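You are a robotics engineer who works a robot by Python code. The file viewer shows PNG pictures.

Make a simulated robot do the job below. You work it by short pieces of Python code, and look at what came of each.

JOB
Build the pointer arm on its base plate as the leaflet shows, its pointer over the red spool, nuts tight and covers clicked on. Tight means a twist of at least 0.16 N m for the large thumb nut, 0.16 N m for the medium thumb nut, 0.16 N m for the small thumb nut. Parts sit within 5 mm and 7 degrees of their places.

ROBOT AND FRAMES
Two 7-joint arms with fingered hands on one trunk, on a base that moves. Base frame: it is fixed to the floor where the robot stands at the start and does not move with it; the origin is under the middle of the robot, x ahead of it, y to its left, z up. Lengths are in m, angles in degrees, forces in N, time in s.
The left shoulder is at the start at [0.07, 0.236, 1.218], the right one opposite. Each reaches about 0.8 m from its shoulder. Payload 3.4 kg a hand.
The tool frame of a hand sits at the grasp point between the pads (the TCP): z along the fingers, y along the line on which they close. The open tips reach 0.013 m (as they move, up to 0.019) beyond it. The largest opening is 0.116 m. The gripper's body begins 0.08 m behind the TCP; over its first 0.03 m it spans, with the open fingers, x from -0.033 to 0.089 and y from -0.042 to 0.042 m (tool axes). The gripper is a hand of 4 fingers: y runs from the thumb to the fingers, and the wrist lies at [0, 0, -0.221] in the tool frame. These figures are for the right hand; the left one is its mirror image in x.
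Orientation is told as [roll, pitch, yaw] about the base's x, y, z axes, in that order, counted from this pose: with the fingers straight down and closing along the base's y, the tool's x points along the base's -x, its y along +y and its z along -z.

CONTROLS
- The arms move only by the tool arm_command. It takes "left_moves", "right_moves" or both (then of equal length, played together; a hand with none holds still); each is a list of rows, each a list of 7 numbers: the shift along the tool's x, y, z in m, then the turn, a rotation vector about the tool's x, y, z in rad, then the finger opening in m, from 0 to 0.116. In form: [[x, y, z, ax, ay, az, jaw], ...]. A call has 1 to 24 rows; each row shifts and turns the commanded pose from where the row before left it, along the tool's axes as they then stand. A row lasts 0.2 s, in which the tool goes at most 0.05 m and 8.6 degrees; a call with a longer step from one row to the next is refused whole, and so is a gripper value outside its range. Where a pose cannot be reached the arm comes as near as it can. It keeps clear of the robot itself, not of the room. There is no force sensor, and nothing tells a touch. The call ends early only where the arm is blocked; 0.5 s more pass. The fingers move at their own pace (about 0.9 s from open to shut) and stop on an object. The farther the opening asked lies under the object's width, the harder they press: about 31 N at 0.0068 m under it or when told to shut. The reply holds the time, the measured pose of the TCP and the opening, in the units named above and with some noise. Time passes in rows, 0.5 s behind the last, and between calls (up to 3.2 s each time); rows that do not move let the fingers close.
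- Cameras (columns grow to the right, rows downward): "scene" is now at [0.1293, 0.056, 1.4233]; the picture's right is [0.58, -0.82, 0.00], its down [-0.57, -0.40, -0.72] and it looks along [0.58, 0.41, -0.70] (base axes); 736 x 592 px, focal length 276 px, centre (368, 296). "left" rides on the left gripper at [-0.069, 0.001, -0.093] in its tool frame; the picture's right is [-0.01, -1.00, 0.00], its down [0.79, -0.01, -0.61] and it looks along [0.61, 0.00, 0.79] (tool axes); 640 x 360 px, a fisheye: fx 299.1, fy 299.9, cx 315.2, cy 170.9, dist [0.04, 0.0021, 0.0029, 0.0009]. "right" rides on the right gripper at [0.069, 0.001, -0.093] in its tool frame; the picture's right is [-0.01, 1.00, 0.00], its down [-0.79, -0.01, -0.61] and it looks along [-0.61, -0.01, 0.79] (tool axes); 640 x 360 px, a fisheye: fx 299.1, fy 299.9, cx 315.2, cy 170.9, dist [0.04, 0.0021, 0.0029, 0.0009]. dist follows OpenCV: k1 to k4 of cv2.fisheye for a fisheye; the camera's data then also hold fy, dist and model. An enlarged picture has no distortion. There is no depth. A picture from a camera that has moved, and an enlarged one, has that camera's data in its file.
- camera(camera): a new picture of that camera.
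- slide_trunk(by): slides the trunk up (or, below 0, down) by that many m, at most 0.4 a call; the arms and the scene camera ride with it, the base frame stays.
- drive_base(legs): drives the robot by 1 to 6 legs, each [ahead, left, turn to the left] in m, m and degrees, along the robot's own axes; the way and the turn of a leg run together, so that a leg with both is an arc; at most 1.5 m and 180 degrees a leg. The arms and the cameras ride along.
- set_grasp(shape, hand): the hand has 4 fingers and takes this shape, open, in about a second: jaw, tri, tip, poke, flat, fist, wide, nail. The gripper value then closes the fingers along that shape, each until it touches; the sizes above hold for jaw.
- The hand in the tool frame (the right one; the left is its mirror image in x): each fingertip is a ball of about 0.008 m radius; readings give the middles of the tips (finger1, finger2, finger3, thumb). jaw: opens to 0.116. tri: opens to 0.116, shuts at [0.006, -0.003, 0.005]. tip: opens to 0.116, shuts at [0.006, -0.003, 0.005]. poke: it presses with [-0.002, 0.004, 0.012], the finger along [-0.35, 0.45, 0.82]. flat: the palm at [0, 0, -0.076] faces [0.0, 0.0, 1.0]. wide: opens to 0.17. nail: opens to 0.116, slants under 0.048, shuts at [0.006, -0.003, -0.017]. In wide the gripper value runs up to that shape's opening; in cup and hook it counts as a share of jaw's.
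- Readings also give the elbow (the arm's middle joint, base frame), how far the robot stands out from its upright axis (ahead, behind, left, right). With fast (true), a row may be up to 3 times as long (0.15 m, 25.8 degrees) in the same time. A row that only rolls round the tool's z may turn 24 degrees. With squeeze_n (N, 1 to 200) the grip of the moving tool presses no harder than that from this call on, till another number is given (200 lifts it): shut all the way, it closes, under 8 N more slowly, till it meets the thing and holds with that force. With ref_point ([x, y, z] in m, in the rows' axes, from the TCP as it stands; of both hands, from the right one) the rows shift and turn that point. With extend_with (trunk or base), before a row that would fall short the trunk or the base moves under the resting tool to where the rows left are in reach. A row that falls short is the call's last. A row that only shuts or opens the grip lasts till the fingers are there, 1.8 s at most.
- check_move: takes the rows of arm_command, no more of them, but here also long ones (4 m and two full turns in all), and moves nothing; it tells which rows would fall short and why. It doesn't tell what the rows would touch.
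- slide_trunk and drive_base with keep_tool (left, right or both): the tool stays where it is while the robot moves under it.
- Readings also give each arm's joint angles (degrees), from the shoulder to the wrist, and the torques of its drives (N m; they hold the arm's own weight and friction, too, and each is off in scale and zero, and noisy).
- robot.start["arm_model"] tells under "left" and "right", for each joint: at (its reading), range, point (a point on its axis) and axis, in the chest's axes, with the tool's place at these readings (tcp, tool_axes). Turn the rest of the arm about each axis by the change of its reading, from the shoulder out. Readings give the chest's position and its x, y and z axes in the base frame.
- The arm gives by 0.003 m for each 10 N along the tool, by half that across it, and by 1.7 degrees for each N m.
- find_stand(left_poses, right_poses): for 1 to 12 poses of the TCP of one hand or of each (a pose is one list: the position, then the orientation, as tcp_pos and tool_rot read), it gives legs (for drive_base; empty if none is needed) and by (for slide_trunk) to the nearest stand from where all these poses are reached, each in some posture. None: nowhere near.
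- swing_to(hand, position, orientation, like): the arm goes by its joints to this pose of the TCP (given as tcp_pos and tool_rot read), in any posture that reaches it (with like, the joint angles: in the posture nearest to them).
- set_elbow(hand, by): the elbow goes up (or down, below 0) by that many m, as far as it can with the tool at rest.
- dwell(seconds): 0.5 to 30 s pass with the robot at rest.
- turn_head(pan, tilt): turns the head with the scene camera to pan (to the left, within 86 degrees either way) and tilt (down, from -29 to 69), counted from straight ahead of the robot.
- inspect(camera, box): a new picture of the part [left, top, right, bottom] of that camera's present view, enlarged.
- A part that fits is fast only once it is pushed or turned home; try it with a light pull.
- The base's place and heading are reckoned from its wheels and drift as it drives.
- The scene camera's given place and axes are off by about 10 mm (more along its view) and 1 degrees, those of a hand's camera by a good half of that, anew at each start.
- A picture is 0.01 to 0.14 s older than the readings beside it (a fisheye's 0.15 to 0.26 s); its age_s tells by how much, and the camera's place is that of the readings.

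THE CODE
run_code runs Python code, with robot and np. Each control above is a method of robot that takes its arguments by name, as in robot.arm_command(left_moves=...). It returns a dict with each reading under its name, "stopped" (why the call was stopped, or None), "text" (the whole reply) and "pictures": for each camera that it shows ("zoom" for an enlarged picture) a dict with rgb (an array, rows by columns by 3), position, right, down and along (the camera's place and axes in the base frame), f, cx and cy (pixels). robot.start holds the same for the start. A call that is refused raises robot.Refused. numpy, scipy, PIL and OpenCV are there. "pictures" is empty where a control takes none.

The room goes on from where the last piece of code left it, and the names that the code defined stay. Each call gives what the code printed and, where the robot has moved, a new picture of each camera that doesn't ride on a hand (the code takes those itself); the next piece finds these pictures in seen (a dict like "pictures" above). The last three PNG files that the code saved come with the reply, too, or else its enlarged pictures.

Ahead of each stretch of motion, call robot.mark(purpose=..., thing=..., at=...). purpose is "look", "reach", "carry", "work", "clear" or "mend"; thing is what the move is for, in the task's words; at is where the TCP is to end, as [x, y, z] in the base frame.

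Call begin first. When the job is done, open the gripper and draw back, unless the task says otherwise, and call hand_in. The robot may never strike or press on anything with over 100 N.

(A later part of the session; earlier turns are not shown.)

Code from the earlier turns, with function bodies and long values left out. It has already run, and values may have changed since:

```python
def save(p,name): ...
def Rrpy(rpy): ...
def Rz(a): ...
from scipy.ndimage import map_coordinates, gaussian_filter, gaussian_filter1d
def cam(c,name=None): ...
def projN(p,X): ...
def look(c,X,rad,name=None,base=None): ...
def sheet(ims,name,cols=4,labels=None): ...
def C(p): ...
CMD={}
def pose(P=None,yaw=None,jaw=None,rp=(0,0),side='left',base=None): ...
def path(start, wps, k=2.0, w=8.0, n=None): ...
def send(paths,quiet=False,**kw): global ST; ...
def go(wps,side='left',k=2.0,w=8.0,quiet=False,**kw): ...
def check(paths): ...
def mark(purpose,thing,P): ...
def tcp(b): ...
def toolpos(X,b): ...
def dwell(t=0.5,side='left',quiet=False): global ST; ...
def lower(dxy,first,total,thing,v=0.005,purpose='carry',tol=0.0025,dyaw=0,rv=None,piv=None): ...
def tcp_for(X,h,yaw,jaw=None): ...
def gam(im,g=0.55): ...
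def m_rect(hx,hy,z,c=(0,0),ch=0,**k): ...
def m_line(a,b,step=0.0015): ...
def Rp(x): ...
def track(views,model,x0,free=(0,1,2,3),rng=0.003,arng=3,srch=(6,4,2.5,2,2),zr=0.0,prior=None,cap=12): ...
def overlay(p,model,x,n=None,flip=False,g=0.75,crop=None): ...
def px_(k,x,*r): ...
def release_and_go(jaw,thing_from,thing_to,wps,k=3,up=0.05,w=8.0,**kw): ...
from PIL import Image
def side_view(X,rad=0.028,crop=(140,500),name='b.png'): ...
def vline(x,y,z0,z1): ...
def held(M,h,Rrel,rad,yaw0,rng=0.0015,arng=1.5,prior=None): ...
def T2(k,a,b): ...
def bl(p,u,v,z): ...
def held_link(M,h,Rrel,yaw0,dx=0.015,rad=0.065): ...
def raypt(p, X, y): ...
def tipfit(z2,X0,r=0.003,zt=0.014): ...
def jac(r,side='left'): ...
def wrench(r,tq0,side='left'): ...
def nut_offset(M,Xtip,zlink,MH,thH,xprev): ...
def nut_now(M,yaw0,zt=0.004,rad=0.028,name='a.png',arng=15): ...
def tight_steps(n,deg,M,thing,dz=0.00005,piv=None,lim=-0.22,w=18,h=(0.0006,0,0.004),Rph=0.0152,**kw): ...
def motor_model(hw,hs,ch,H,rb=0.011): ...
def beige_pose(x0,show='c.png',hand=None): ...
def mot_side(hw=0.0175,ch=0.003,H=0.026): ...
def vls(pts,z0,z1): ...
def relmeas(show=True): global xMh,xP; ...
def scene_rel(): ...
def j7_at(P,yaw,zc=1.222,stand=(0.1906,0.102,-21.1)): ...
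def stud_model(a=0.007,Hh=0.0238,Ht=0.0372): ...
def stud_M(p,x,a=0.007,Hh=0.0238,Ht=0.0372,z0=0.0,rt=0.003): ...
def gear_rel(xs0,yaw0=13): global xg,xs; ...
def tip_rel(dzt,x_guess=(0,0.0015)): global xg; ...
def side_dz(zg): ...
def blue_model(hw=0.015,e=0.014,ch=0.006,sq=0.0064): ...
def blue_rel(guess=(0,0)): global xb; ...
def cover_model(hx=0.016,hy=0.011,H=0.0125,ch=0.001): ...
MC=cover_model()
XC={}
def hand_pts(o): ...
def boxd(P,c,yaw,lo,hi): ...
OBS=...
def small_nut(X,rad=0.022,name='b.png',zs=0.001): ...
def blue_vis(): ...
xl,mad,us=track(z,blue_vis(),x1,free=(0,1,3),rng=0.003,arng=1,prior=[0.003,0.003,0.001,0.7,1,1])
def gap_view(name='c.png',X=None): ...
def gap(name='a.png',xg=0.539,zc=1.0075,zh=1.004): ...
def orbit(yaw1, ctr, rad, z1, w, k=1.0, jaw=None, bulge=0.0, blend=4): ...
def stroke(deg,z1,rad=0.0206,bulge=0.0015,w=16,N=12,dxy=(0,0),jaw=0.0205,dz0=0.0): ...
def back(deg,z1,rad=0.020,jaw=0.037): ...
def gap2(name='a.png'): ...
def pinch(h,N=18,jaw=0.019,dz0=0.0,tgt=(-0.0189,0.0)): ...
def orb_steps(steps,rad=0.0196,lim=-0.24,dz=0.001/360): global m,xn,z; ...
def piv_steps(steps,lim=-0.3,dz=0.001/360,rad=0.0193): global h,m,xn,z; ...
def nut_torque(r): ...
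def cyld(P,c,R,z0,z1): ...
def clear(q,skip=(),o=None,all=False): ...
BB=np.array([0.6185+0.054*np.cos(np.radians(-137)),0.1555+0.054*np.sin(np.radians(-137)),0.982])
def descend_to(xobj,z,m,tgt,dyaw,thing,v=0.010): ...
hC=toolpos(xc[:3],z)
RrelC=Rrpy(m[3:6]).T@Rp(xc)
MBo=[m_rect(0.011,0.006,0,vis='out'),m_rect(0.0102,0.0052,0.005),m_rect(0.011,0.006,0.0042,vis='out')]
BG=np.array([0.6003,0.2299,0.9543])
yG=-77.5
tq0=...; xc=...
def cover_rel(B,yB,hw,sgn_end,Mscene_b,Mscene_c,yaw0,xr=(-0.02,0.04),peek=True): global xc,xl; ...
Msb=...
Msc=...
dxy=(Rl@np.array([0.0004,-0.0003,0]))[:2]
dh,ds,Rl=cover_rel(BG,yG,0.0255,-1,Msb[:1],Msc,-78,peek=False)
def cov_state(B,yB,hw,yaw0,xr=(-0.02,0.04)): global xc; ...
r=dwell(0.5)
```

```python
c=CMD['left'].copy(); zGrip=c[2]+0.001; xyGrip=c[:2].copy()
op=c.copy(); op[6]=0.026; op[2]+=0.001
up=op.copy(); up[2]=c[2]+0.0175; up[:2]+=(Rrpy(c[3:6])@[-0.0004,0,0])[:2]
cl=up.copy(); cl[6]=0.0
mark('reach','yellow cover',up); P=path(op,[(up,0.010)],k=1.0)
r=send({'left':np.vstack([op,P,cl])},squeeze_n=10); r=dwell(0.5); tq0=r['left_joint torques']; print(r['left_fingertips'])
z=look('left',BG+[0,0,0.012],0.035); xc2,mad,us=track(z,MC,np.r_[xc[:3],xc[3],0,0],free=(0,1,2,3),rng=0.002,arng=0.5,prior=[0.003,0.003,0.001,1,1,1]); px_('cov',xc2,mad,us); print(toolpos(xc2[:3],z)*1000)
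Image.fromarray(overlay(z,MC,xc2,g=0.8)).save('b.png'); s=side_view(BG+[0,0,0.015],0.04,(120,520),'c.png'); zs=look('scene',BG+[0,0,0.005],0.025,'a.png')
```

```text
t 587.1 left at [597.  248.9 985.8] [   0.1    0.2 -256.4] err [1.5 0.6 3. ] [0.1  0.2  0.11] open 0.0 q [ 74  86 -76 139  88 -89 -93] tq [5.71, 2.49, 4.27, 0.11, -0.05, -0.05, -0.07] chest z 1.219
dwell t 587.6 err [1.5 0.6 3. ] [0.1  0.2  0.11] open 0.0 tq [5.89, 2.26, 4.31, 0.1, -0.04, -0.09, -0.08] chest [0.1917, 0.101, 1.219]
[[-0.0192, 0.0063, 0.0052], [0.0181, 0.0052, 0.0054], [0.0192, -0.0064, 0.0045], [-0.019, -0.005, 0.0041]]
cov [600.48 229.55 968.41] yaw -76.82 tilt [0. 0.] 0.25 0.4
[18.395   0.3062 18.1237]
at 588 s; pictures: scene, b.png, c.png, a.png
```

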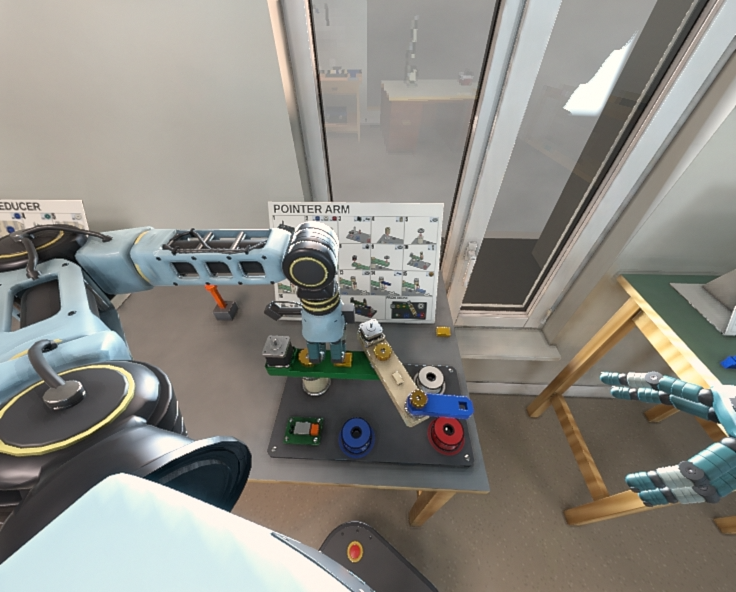

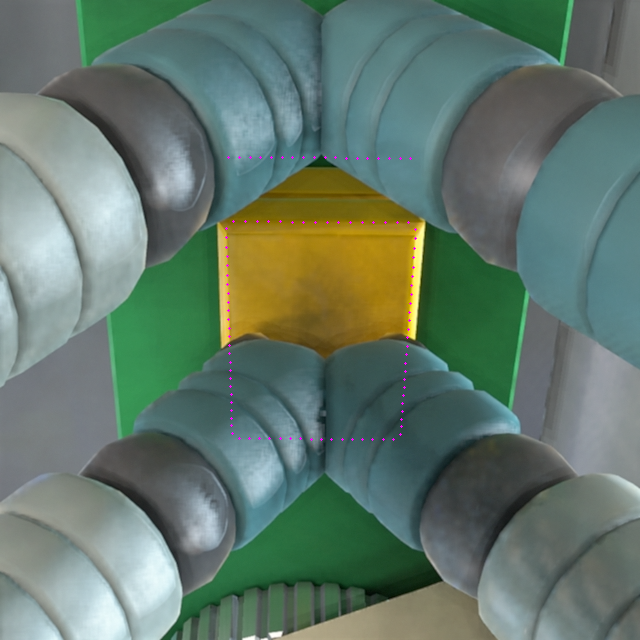

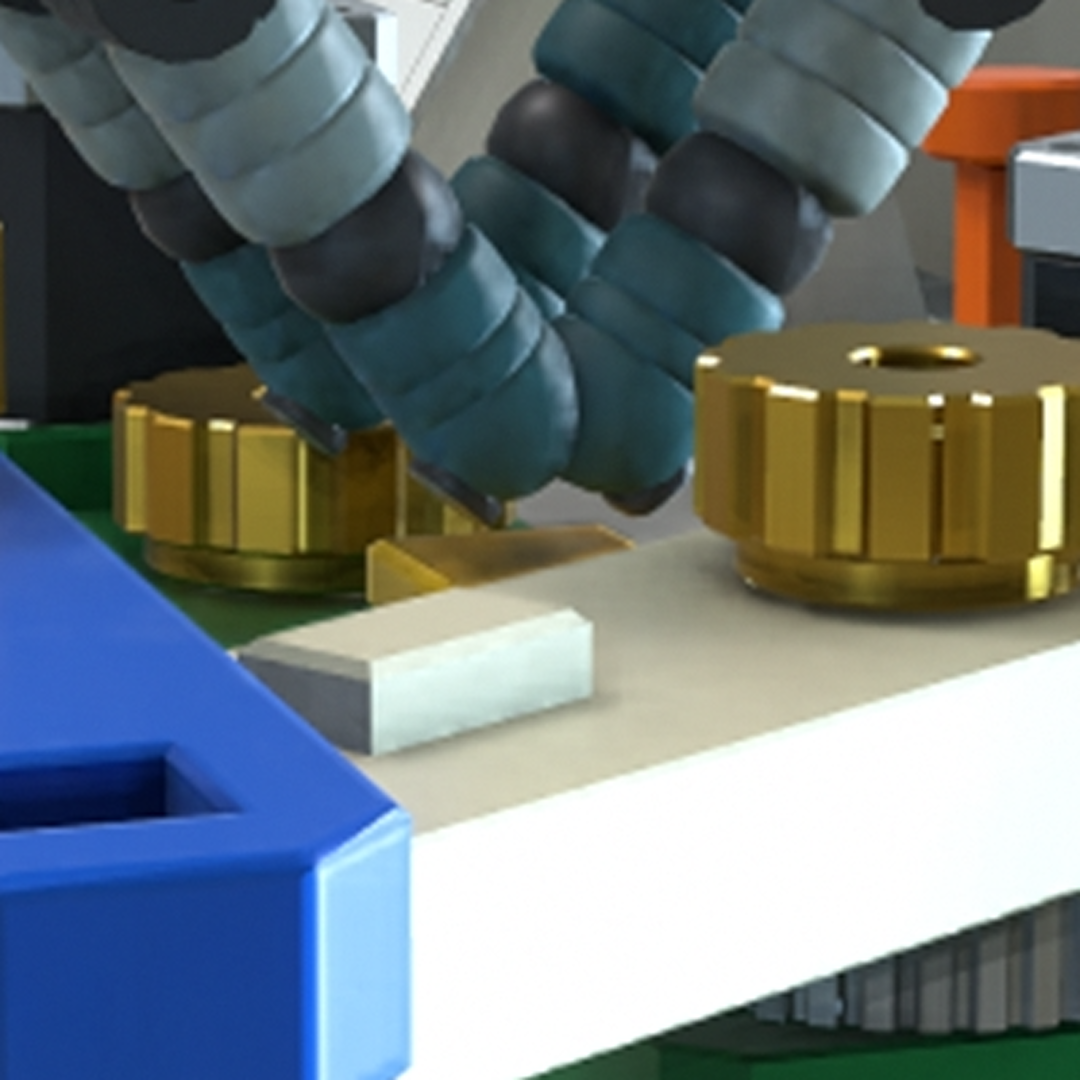

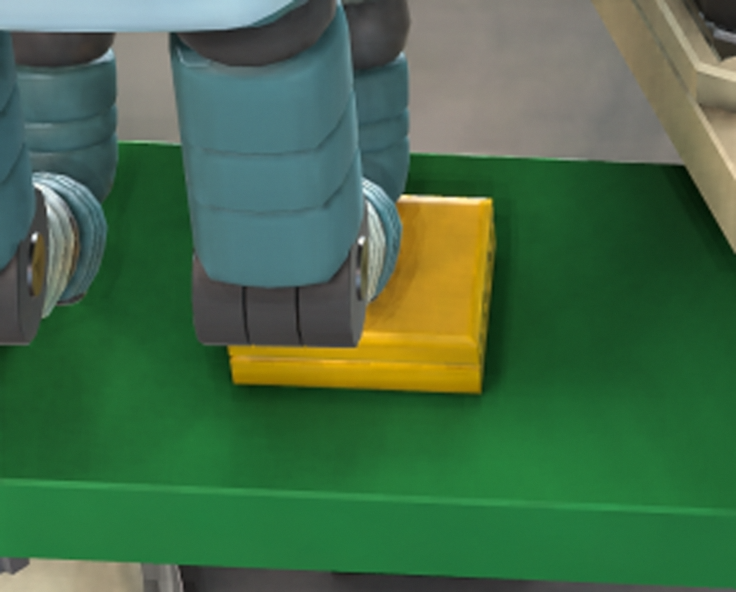

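```python
def edge_prof(zs,P0,dirv,half=0.004):
    # brightness profile across an edge, in mm along dirv
    s=np.linspace(-half,half,161); out=0
    for e in np.linspace(-0.002,0.002,9):
        a=projN(C(zs),P0[0]+P0[1]*e+s[:,None]*dirv); out=out+np.stack([map_coordinates(zs['rgb'][...,c].astype(float),[a[:,1],a[:,0]],order=1) for c in range(3)],-1)
    g=np.linalg.norm(np.gradient(out,axis=0),axis=1); return s[np.argmax(gaussian_filter(g,2))]*1000
def cov_height(B,yB,hw,side=-1,xa=0.011):
    zs=look('scene',B+[0,0,0.005],0.025); Rl=Rz(np.radians(yB)); ez=np.array([0,0,1.])
    e1=edge_prof(zs,(B+Rl@[xa,side*0.011,0],Rl[:,0]),ez,0.0035); e2=edge_prof(zs,(B+Rl@[xa,side*hw,0],Rl[:,0]),ez,0.0035)
    print('cover bottom edge %.2f link edge %.2f diff %.2f'%(e1,e2,e1-e2)); return zs
zs0=cov_height(BG,yG,0.0255)
q=CMD['left'].copy(); q[2]-=0.0105; q[:2]+=(Rrpy(q[3:6])@[-0.0006,0.0002,0])[:2]; mark('work','yellow cover',q)
r=go([(q,0.003)],k=1.5); print(wrench(r,tq0),r['left_fingertips'])
zs=cov_height(BG,yG,0.0255); sheet([gam(zs0['rgb'],0.7),gam(zs['rgb'],0.7)],'a.png',cols=2); s=side_view(BG+[0,0,0.015],0.04,(120,520),'c.png'); save(look('left',BG+[0,0,0.012],0.035),'b.png')
```

```text
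cover bottom edge 1.66 link edge -0.66 diff 2.32
t 588.6 left at [595.6 249.2 980.2] [  -0.3    0.5 -256.4] err [0.4 0.4 7.9] [-0.3   0.5   0.11] open 0.0 q [ 73  87 -76 139  87 -88 -93] tq [1.63, 2.42, 0.69, 0.51, 0.13, -0.16, -0.13] chest z 1.2184
[ 1.08 -0.   14.27 -0.    0.05  0.05] [[-0.0192, 0.0063, 0.0052], [0.0188, 0.0046, 0.0041], [0.0192, -0.0064, 0.0045], [-0.019, -0.005, 0.0041]]
cover bottom edge 1.36 link edge -1.01 diff 2.36
at 589 s; pictures: scene, a.png, c.png, b.png
```

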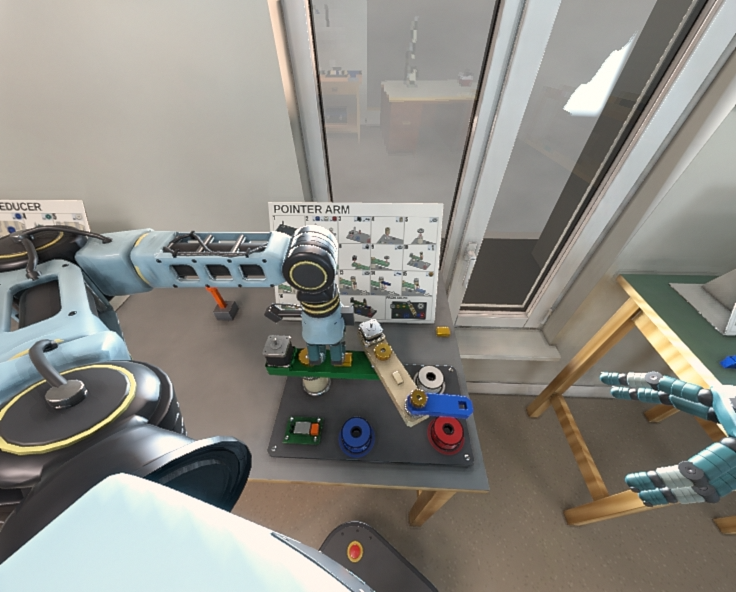

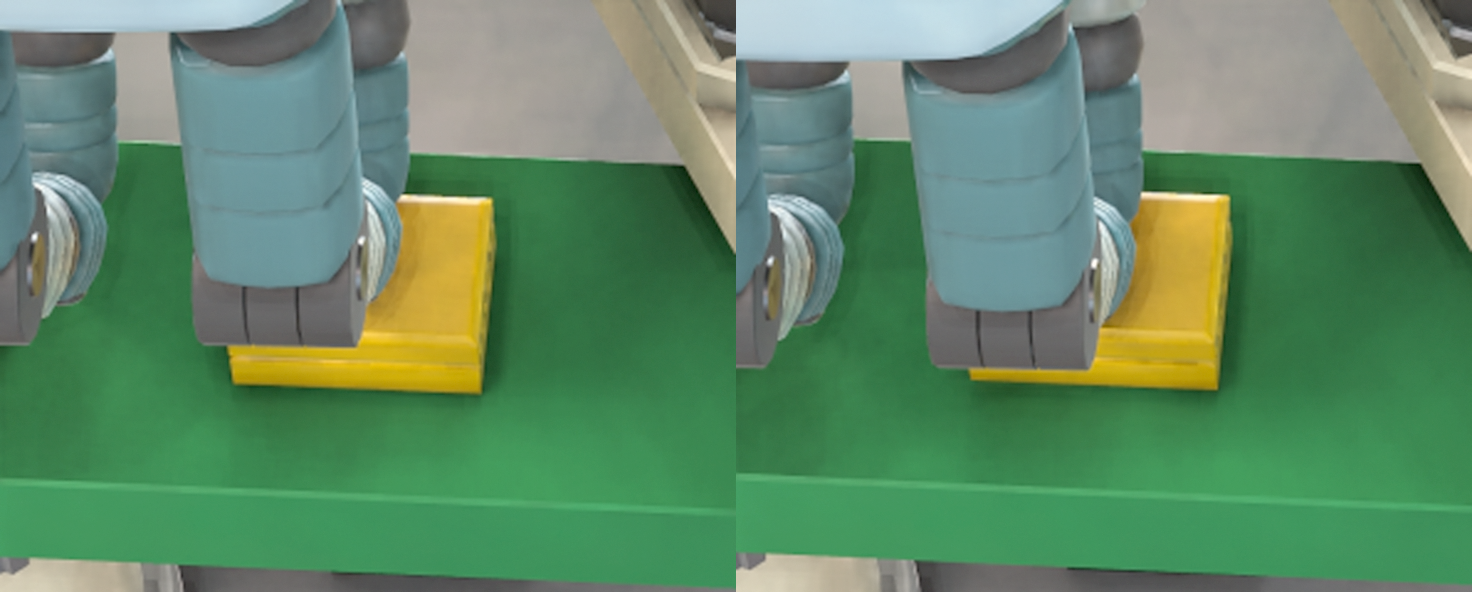

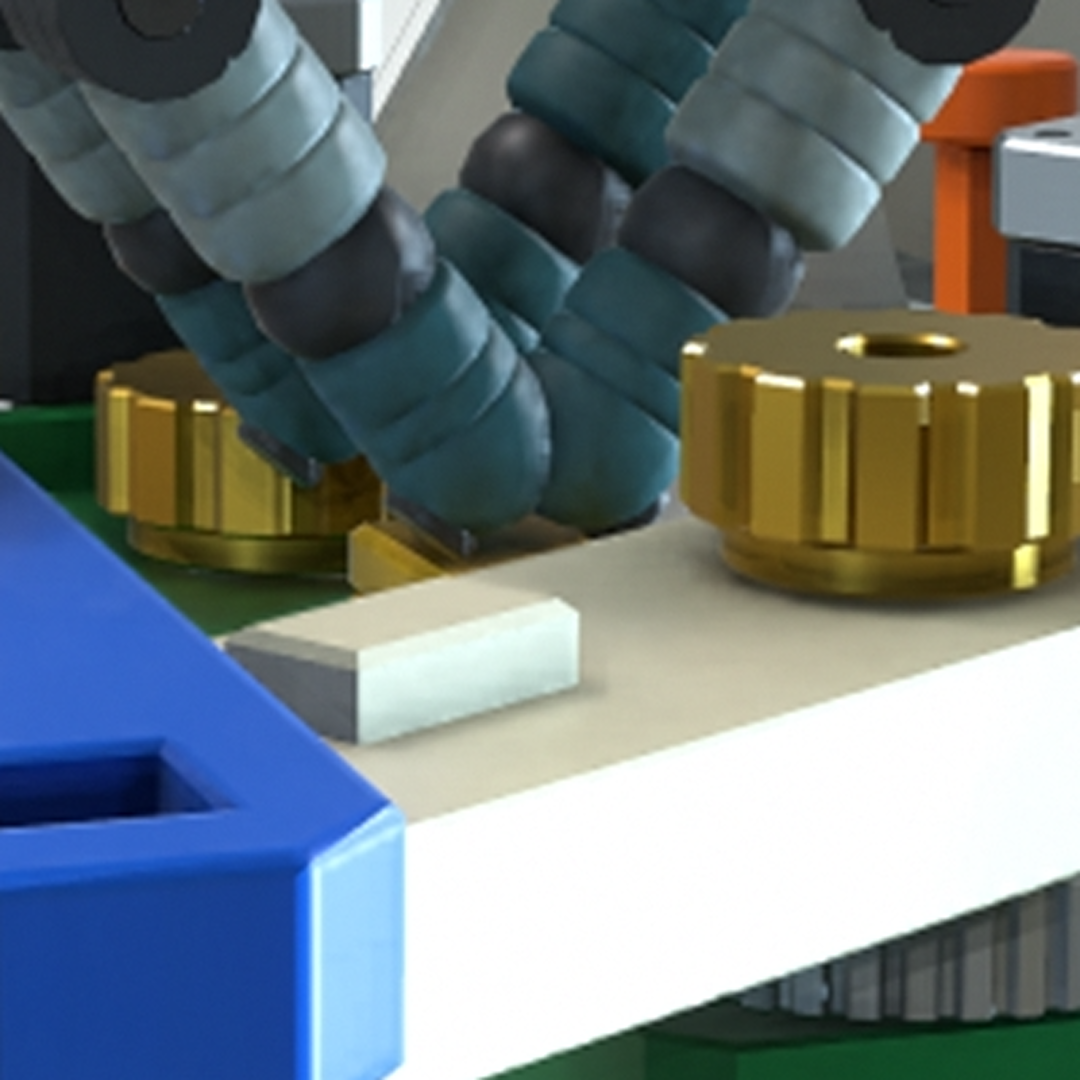

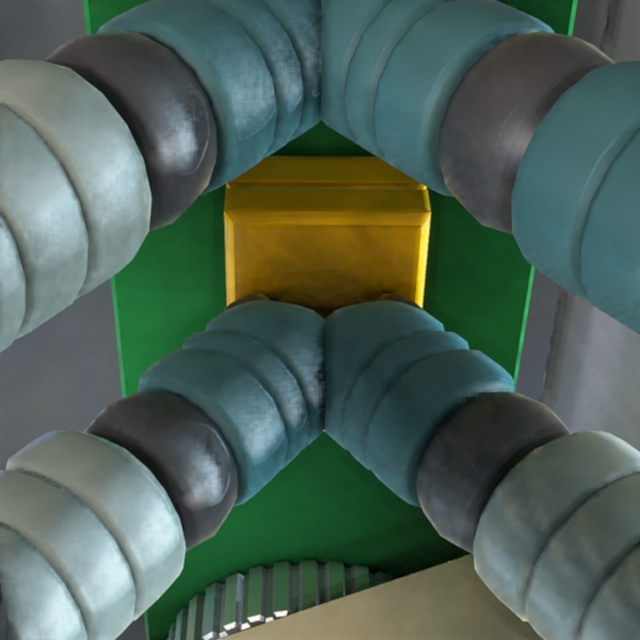

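```python
q=CMD['left'].copy(); q[2]-=0.005; mark('work','yellow cover',q)
r=go([(q,0.0025)],k=1.0); print(wrench(r,tq0),r['left_fingertips'])
zs=cov_height(BG,yG,0.0255); sheet([gam(zs0['rgb'],0.7),gam(zs['rgb'],0.7)],'a.png',cols=2); save(look('left',BG+[0,0,0.012],0.035),'b.png')
```

```text
t 589.4 left at [596.5 249.8 981. ] [  -0.3    0.8 -256.4] err [ 1.3  1.  13.7] [-0.3   0.8   0.11] open 0.0 q [ 72  87 -76 139  86 -87 -94] tq [-0.8, 2.07, -1.44, -0.22, -0.28, 0.09, -0.1] chest z 1.2177
[-1.16  0.83 25.17 -0.01  0.06  0.02] [[-0.0192, 0.0063, 0.0052], [0.0188, 0.0046, 0.0041], [0.0191, -0.0047, 0.0037], [-0.019, -0.005, 0.0041]]
cover bottom edge 1.09 link edge -1.22 diff 2.32
at 589 s; pictures: scene, a.png, b.png
```

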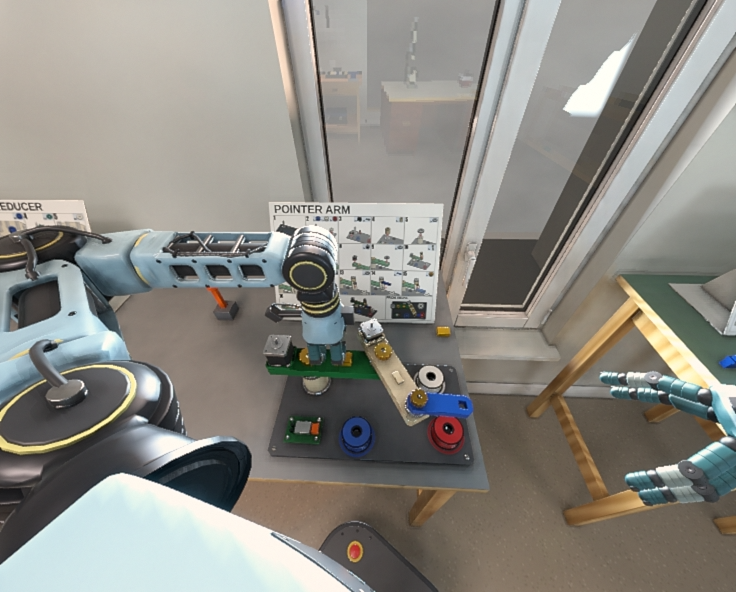

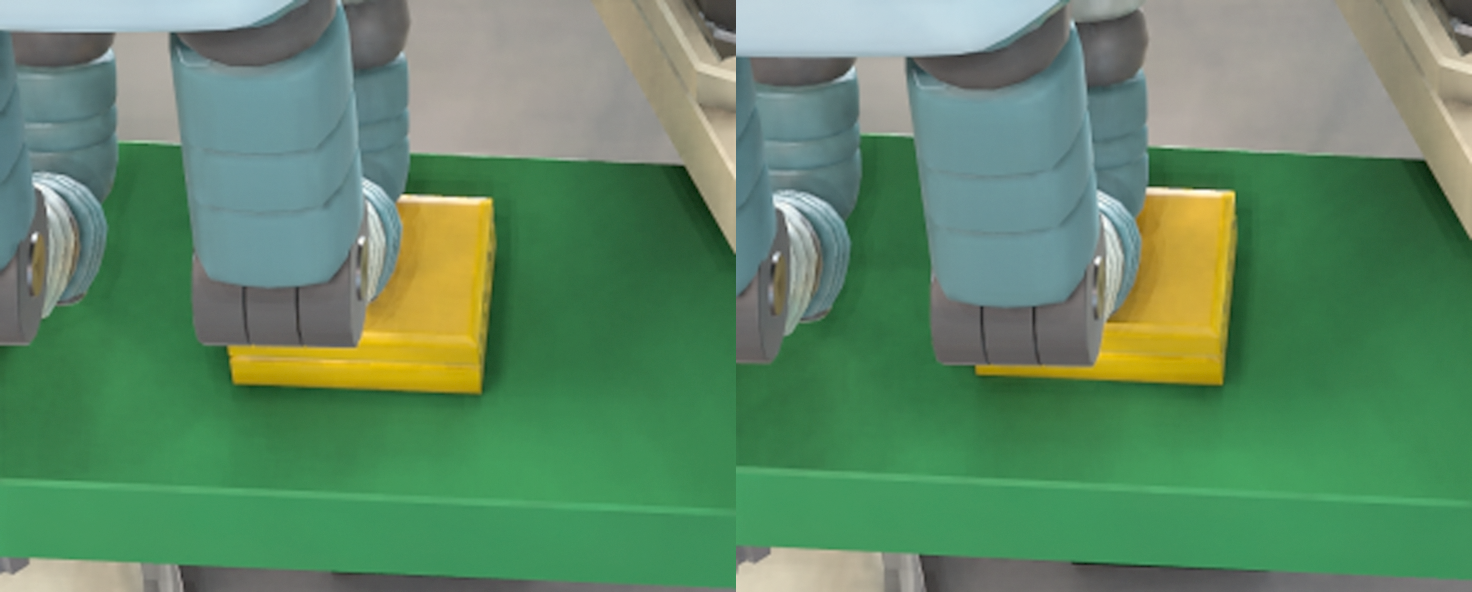

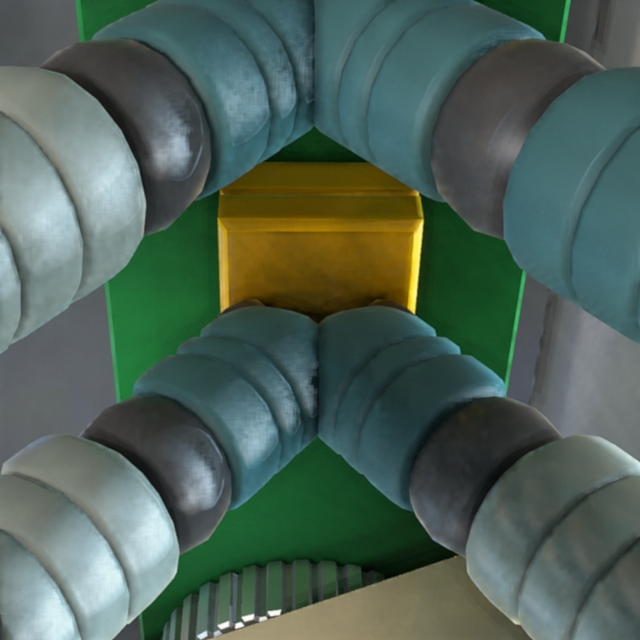

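```python
def pull_test(xy,zg,zup,thing='yellow cover'):
    c=CMD['left'].copy(); up=c.copy(); up[2]=zup; op=up.copy(); op[6]=0.027; op[:2]=xy; dn=op.copy(); dn[2]=zg; cl=dn.copy(); cl[6]=0.0
    mark('reach',thing,dn); send({'left':np.vstack([path(c,[(up,0.008)],k=1.0),op,path(op,[(dn,0.007)],k=1.0)])},squeeze_n=4,quiet=True)
    cl[6]=0.017; r0=send({'left':np.array([dn,cl])},squeeze_n=4); print(r0['left_fingertips']); return r0
r0=pull_test(xyGrip,zGrip+0.0008,zGrip+0.0155); tq1=r0['left_joint torques']
zs0=cov_height(BG,yG,0.0255); m=tcp(cam('left')); print('cover top in tool z',(m[2]-0.9682)*1000)
q=CMD['left'].copy(); q[2]+=0.0038; mark('work','yellow cover',q); r=go([(q,0.002)],k=1.0); print(wrench(r,tq1),r['left_fingertips'])
zs=cov_height(BG,yG,0.0255); sheet([gam(zs0['rgb'],0.7),gam(zs['rgb'],0.7)],'a.png',cols=2); save(look('left',BG+[0,0,0.012],0.035),'b.png')
```

```text
t 592.3 left at [596.3 247.1 970.4] [   0.1    0.3 -256.4] err [ 0.7 -0.8  3.3] [0.1  0.3  0.11] open 17.4 q [ 71  86 -77 139  85 -87 -93] tq [6.06, 2.93, 4.31, 0.53, 0.06, -0.05, -0.07] chest z 1.2184
[[-0.019, 0.0151, 0.0038], [0.019, 0.0181, 0.0052], [0.0194, -0.0164, 0.0057], [-0.0189, -0.016, 0.0051]]
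cover bottom edge 1.62 link edge 1.18 diff 0.44
cover top in tool z 3.159678033544111
t 593.4 left at [594.9 247.9 972.6] [   0.1    0.3 -256.4] err [-0.7  0.   1.7] [0.1  0.3  0.11] open 16.8 q [ 71  86 -76 139  85 -87 -93] tq [6.49, 2.26, 5.18, 0.29, 0.04, -0.1, -0.05] chest z 1.2183
[-0.27 -0.09 -2.8  -0.02 -0.03 -0.02] [[-0.0187, 0.0158, 0.0044], [0.0187, 0.0168, 0.0045], [0.0189, -0.0186, 0.0048], [-0.0189, -0.0163, 0.0058]]
cover bottom edge 1.71 link edge 1.05 diff 0.66
at 593 s; pictures: scene, a.png, b.png
```

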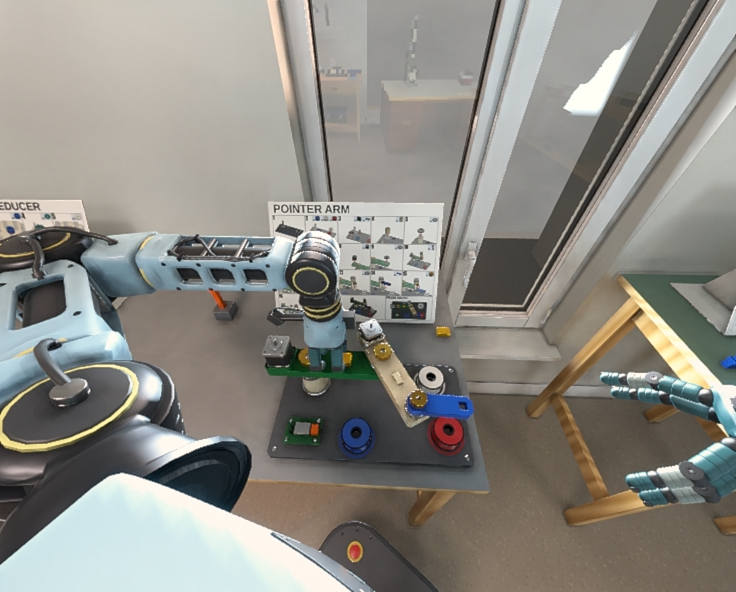

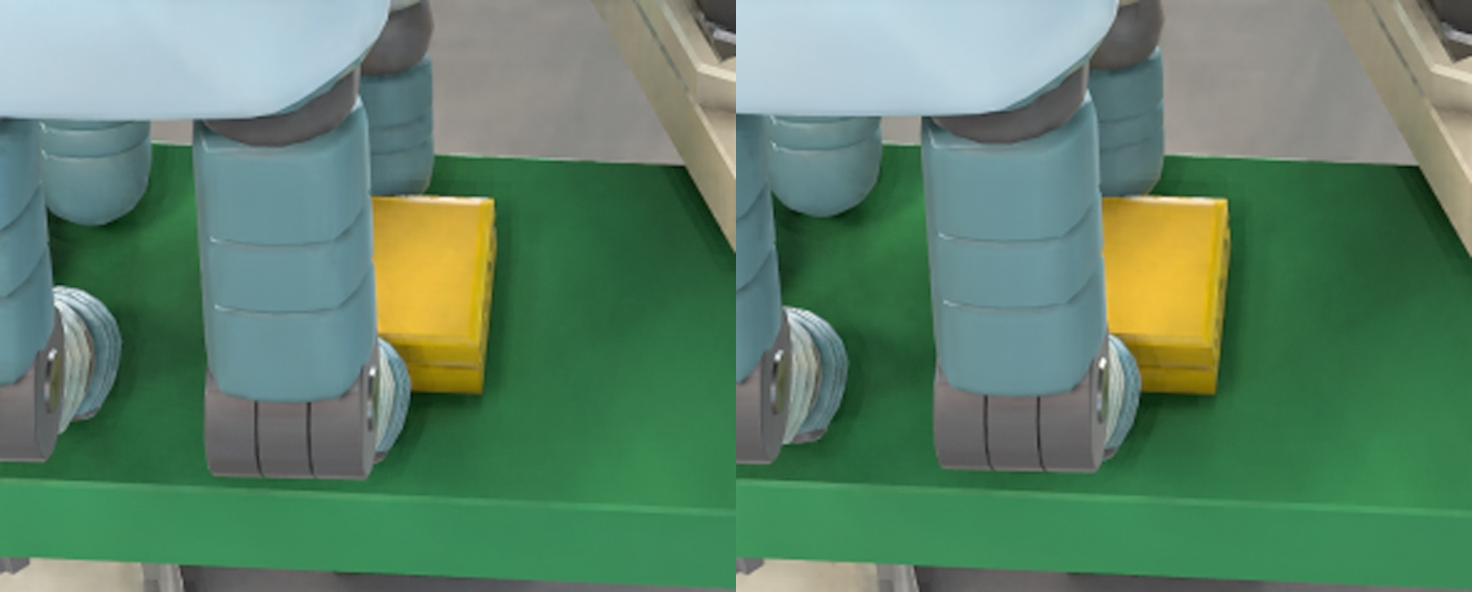

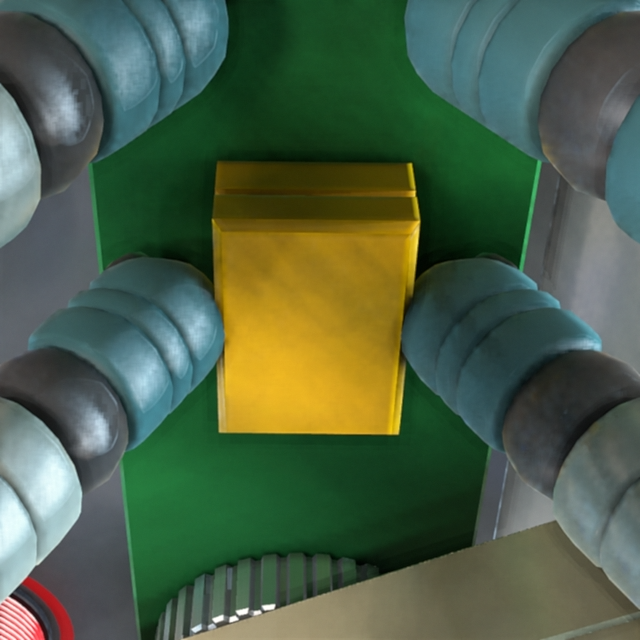

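```python
hC=np.array([0.0154,0.0001,0.0035])
qg=tcp_for(XC['cov2'][:3]+[0,0,0.0005],hC,-79.5,0.032); qh=qg.copy(); qh[2]+=0.024; qh[0]-=0.001
OBS.pop('cov1')
c=CMD['left'].copy(); op=c.copy(); op[6]=0.027
w1=pose(c[:3]+[-0.002,0.003,0.05],c[5],0.027); w2=pose([0.61,0.232,1.068],-245,0.03); w3=pose([0.74,0.07,1.055],-130,0.032); w4=pose([0.795,0.018,0.96],-80,0.032)
wps=[(w1,0.022),(w2,0.035),(w3,0.04),(w4,0.035),(qh,0.025)]
P=path(op,wps,3,16); print(len(P),[clear(q,('cov2','green')) for q in P],clear(qg,('cov2',))); check({'left':np.vstack([P,qg])})
if min(clear(q,('cov2','green'))[0] for q in P[4:])>12 and len(P)<=24:
    r=release_and_go(0.027,'yellow cover','yellow cover',wps,k=3,w=16,squeeze_n=12)
    r=dwell(0.5); tq0=r['left_joint torques']
    p=cam('left','a.png'); m=tcp(p); print('off',np.round((CMD['left']-m)[:3]*1000,1))
    z=look('left',XC['cov2'][:3],0.03)
    xc,mad,us=track(z,MC,XC['cov2'],free=(0,1,2,3),rng=0.004,arng=1,prior=[0.004,0.004,0.001,2,1,1]); px_('cov',xc,mad,us); print('in tool',toolpos(xc[:3],z)*1000,xc[3]-m[5])
    Image.fromarray(overlay(z,MC,xc,g=1)).save('b.png')
    zs=cov_height(BG,yG,0.0255); save(zs,'c.png')
```

```text
21 [(6.2, 'nutL'), (8.4, 'nutL'), (21.3, 'motS'), (25.1, 'motS'), (29.1, 'motS'), (30.1, 'shS'), (27.7, 'shS'), (26.3, 'shS'), (19.3, 'shS'), (30.8, 'shS'), (48.2, 'motS'), (71.1, 'motS'), (88.7, 'motS'), (97.0, 'motS'), (93.2, 'leaf'), (73.1, 'leaf'), (56.1, 'leaf'), (40.9, 'leaf'), (28.9, 'leaf'), (21.8, 'leaf'), (19.4, 'leaf')] (8.3, 'leaf')
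check 22 rows: every row is in reach
left fingertips at the last pose, as now bent (base frame): [[0.821, 0.002, 0.865], [0.816, 0.04, 0.865], [0.781, 0.034, 0.865], [0.79, -0.003, 0.865]]
t 598.8 left at [807.5  22.7 892.9] [  0.   -0.2 -79.6] err [ 2.9 -0.1  3.1] [ 0.   -0.2  -0.14] open 31.2 q [ 76  17 -84  51  79 -83  65] tq [14.45, 0.87, 4.58, 1.33, -0.03, 0.04, -0.06] chest z 1.2201
dwell t 599.3 err [ 3.2 -1.1  2.2] [ 0.   -0.2  -0.14] open 31.2 tq [15.11, 0.1, 4.23, 1.09, -0.05, -0.04, -0.09] chest [0.1918, 0.099, 1.2201]
off [-1.9  1.  -2.9]
cov [803.05  37.14 863.03] yaw -79.31 tilt [0. 0.] 0.16 0.99
in tool [15.8048 -0.5098 29.6062] 0.26852540835898253
cover bottom edge 1.71 link edge 1.01 diff 0.70
at 599 s; pictures: scene, a.png, b.png, c.png
```

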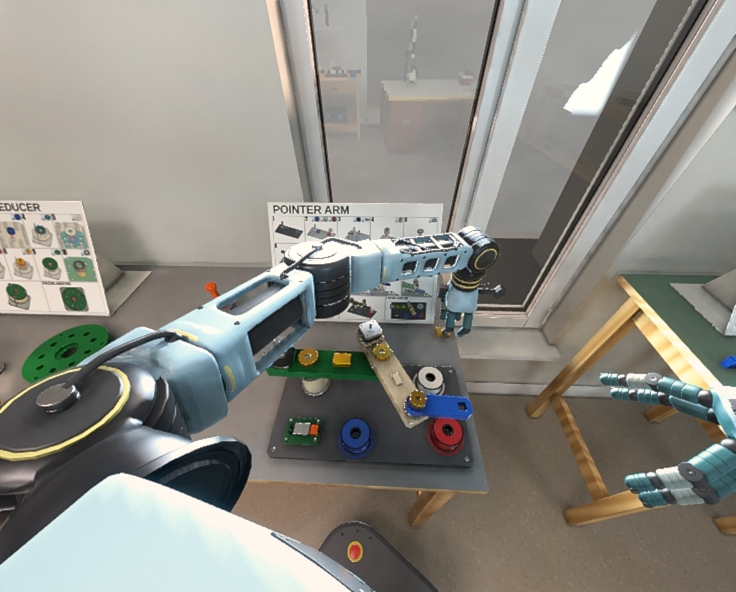

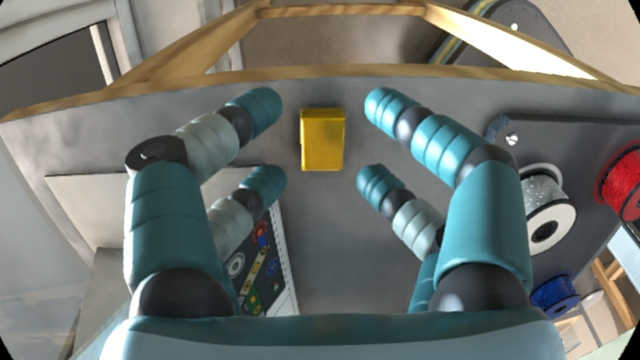

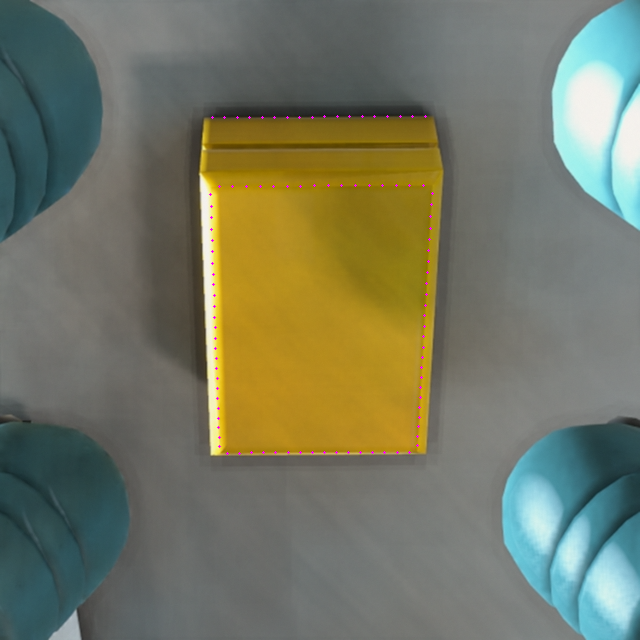

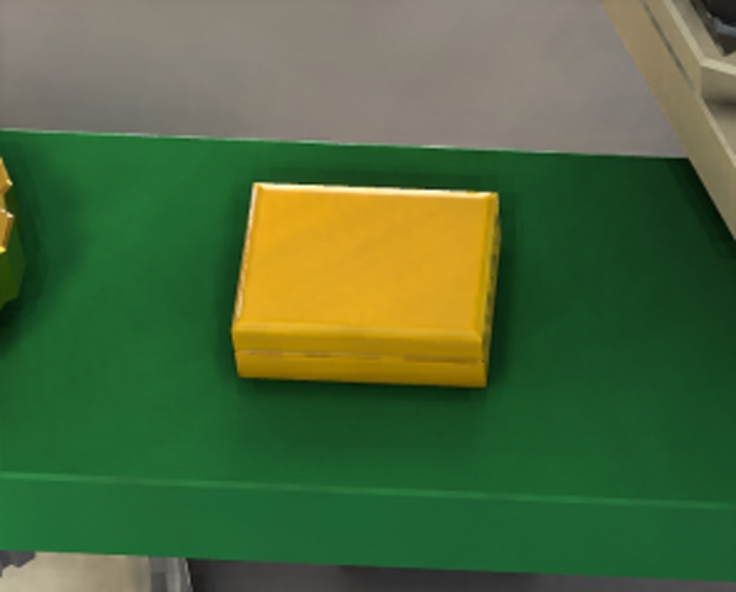

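```python
r=descend_to(xc,z,m,[0.0152,0.0001,0.0033],0.2,'yellow cover')
m=tcp(cam('left')); z=look('left',xc[:3],0.028)
xc,mad,us=track(z,MC,xc,free=(0,1,2,3),rng=0.003,arng=0.5,prior=[0.004,0.004,0.0015,2,1,1]); px_('cov',xc,mad,us); h=toolpos(xc[:3],z); print('in tool',h*1000,xc[3]-m[5],r['left_fingertips'])
Image.fromarray(overlay(z,MC,xc,g=1)).save('b.png'); s=side_view(xc[:3],0.05,(60,580),'c.png')
```

```text
t 601.6 left at [803.9  22.5 867.6] [ -0.1  -0.3 -79.1] err [ 0.  -0.7  4.1] [-0.1  -0.3   0.16] open 31.2 q [ 74  16 -85  49  78 -80  65] tq [14.68, 0.53, 4.17, 1.4, 0.02, -0.08, -0.06] chest z 1.2201
dwell t 602.1 err [-0.1 -0.7  4.1] [-0.2  -0.3   0.16] open 31.2 tq [15.04, -0.02, 4.05, 1.14, 0.0, -0.08, -0.07] chest [0.1917, 0.099, 1.2201]
cov [803.11  35.88 864.22] yaw -79.43 tilt [0. 0.] 0.11 0.83
in tool [13.4809  1.1329  3.1241] -0.24295204045345997 [[-0.0187, 0.0241, 0.0051], [0.0196, 0.0243, 0.0055], [0.0191, -0.0246, 0.0048], [-0.0193, -0.0246, 0.0052]]
at 602 s; pictures: scene, b.png, c.png
```

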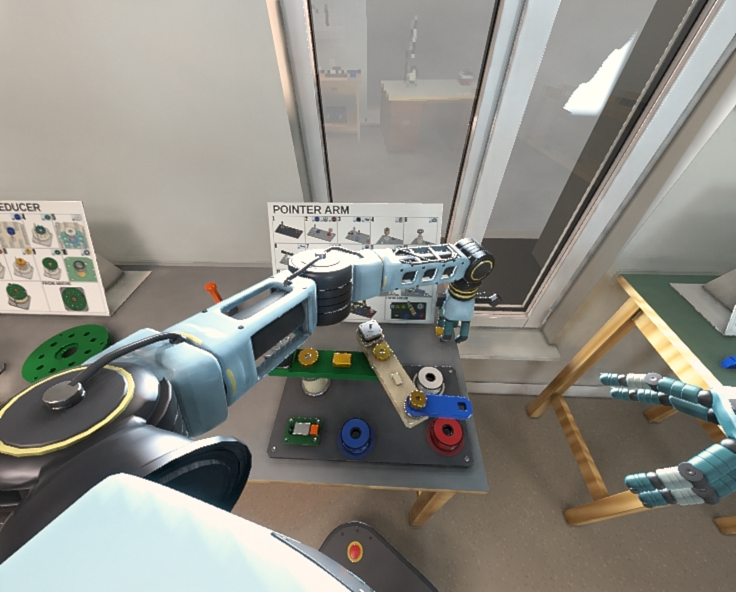

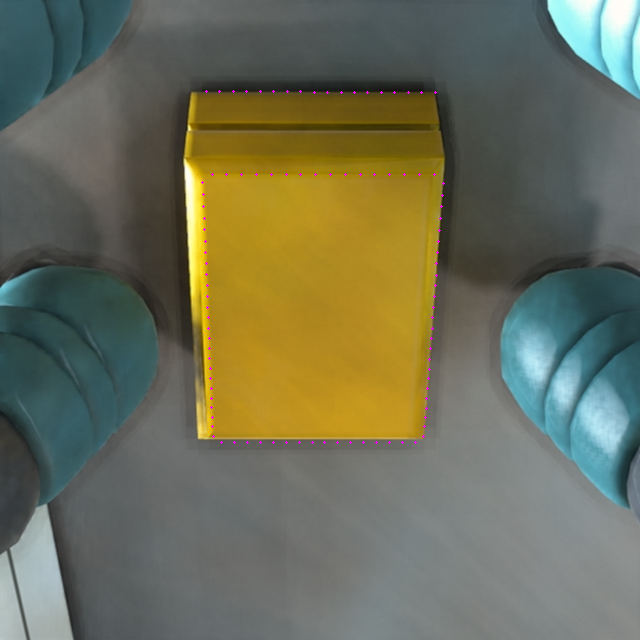

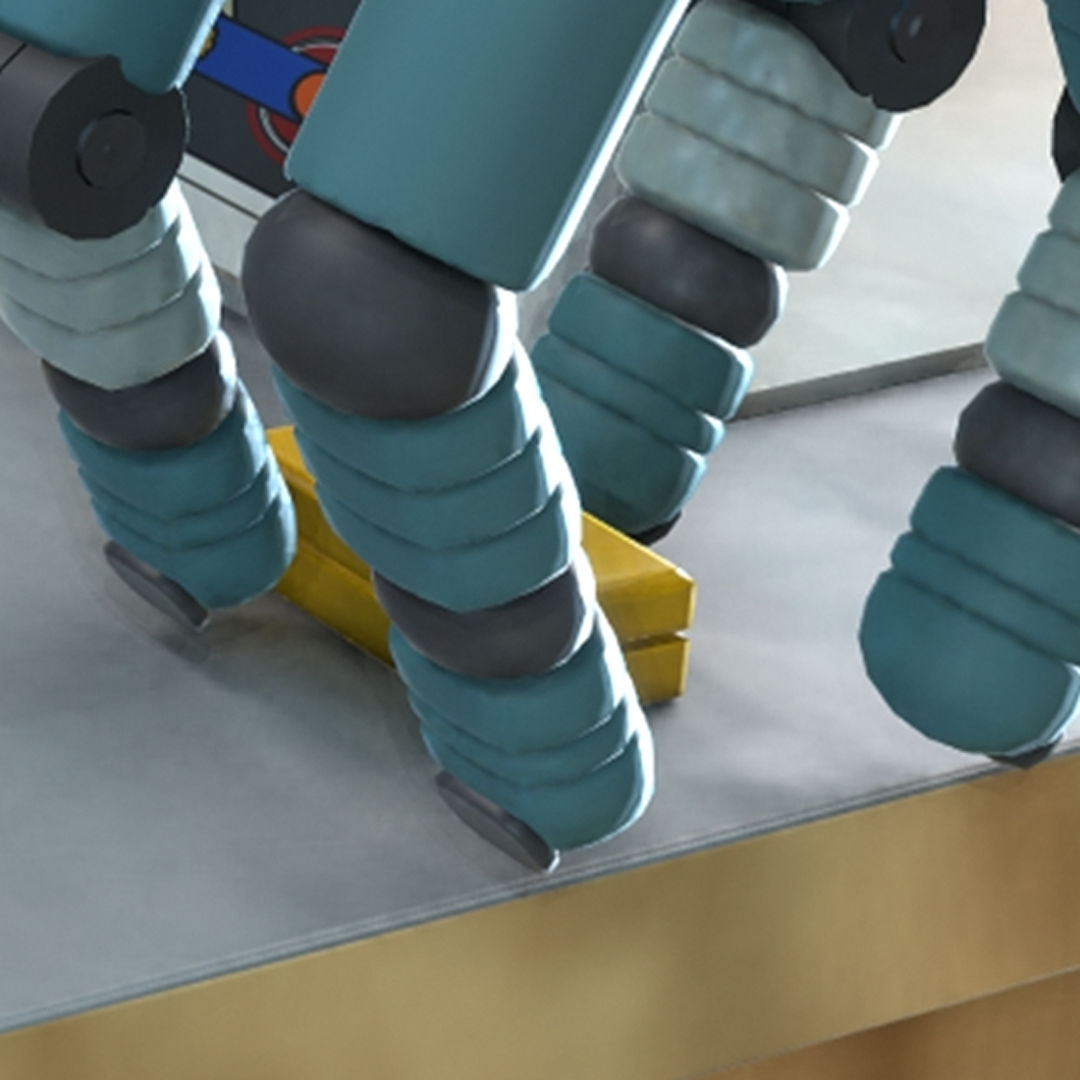

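```python
q=CMD['left'].copy(); q[:3]+=Rrpy(q[3:6])@np.array([-0.0012,0.0012,0.0003]); q1=q.copy(); q1[6]=0.028; q2=q.copy(); q2[6]=0.0165
r=send({'left':np.array([q1,q1,q2])},squeeze_n=14); print(r['left_fingertips'])
MC=[m_rect(0.0145,0.0095,0,vis='in'),m_line([-0.0145,-0.0085,0],[-0.0145,0.0085,0]),m_line([0.0145,-0.0085,0],[0.0145,0.0085,0])][1:]+[m_line([-0.015,s*0.011,-0.0015],[0.015,s*0.011,-0.0015]) for s in (-1,1)]+[m_rect(0.016,0.011,-0.0122,vis='out')]
MC[0]=m_line([-0.015,-0.0085,0],[-0.015,0.0085,0]); MC[1]=m_line([0.015,-0.0085,0],[0.015,0.0085,0])
m=tcp(cam('left')); RrelC=Rrpy(m[3:6]).T@Rp(xc)
xc,z=held(MC,np.array([0.0148,0,0.0028]),RrelC,0.028,-79,prior=[0.003,0.003,0.002,2,3,3]); hC=toolpos(xc[:3],z); dyC=xc[3]-m[5]; RrelC=Rrpy(m[3:6]).T@Rp(xc); Image.fromarray(overlay(z,MC,xc,g=1)).save('b.png')
MBoB=MBo+[m_line([-0.025,s*0.022,-0.0005],[0.02,s*0.022,-0.0005]) for s in (-1,1)]
sv=look('right',BB,0.03); zs=look('scene',BB,0.035)
MBs=[m_rect(0.011,0.006,0,vis='out'),m_rect(0.0102,0.0052,0.005,vis='in'),vline(0.011,0.006,0,0.004),vline(-0.011,0.006,0,0.004),m_line([-0.025,0.022,-0.0005],[0.015,0.022,-0.0005])]
xb_s,mad,us=track(sv,MBs,np.r_[BB[0]-0.001,BB[1],0.9812,-138,0,0],free=(0,2),rng=0.002,arng=0,srch=(10,6,4,2.5,2)); px_('boss side',xb_s,mad,us)
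xbo,mad,us=track(zs,MBoB,np.r_[BB[:2],xb_s[2],-138,0,0],free=(0,1,3),rng=0.003,arng=1.5); px_('boss',xbo,mad,us)
sheet([overlay(zs,MBoB,xbo,g=1.2),overlay(sv,MBs,xb_s,flip=True,g=1.2)],'a.png',cols=2)
```

```text
t 603.9 left at [806.3  22.5 867.2] [ -0.2  -0.3 -79.1] err [1.  0.3 4. ] [-0.2  -0.3   0.16] open 17.7 q [ 74  16 -84  48  78 -80  64] tq [14.49, -0.19, 3.89, 0.97, -0.03, -0.06, -0.04] chest z 1.2201
[[-0.0192, 0.0108, 0.0026], [0.0181, 0.0168, 0.0041], [0.0187, -0.0178, 0.0051], [-0.019, -0.0137, 0.0036]]
held [803.78  36.02 863.57] yaw -79.33 tilt [-0.09 -1.53] 0.19 0.54
in tool [14.8885 -0.5933  3.39  ] -0.11594505278314671
boss side [579.   117.11 981.09] yaw -138.00 tilt [0. 0.] 0.75 0.75
boss [577.26 119.1  981.09] yaw -138.12 tilt [0. 0.] 0.63 0.85
at 604 s; pictures: scene, b.png, a.png
```

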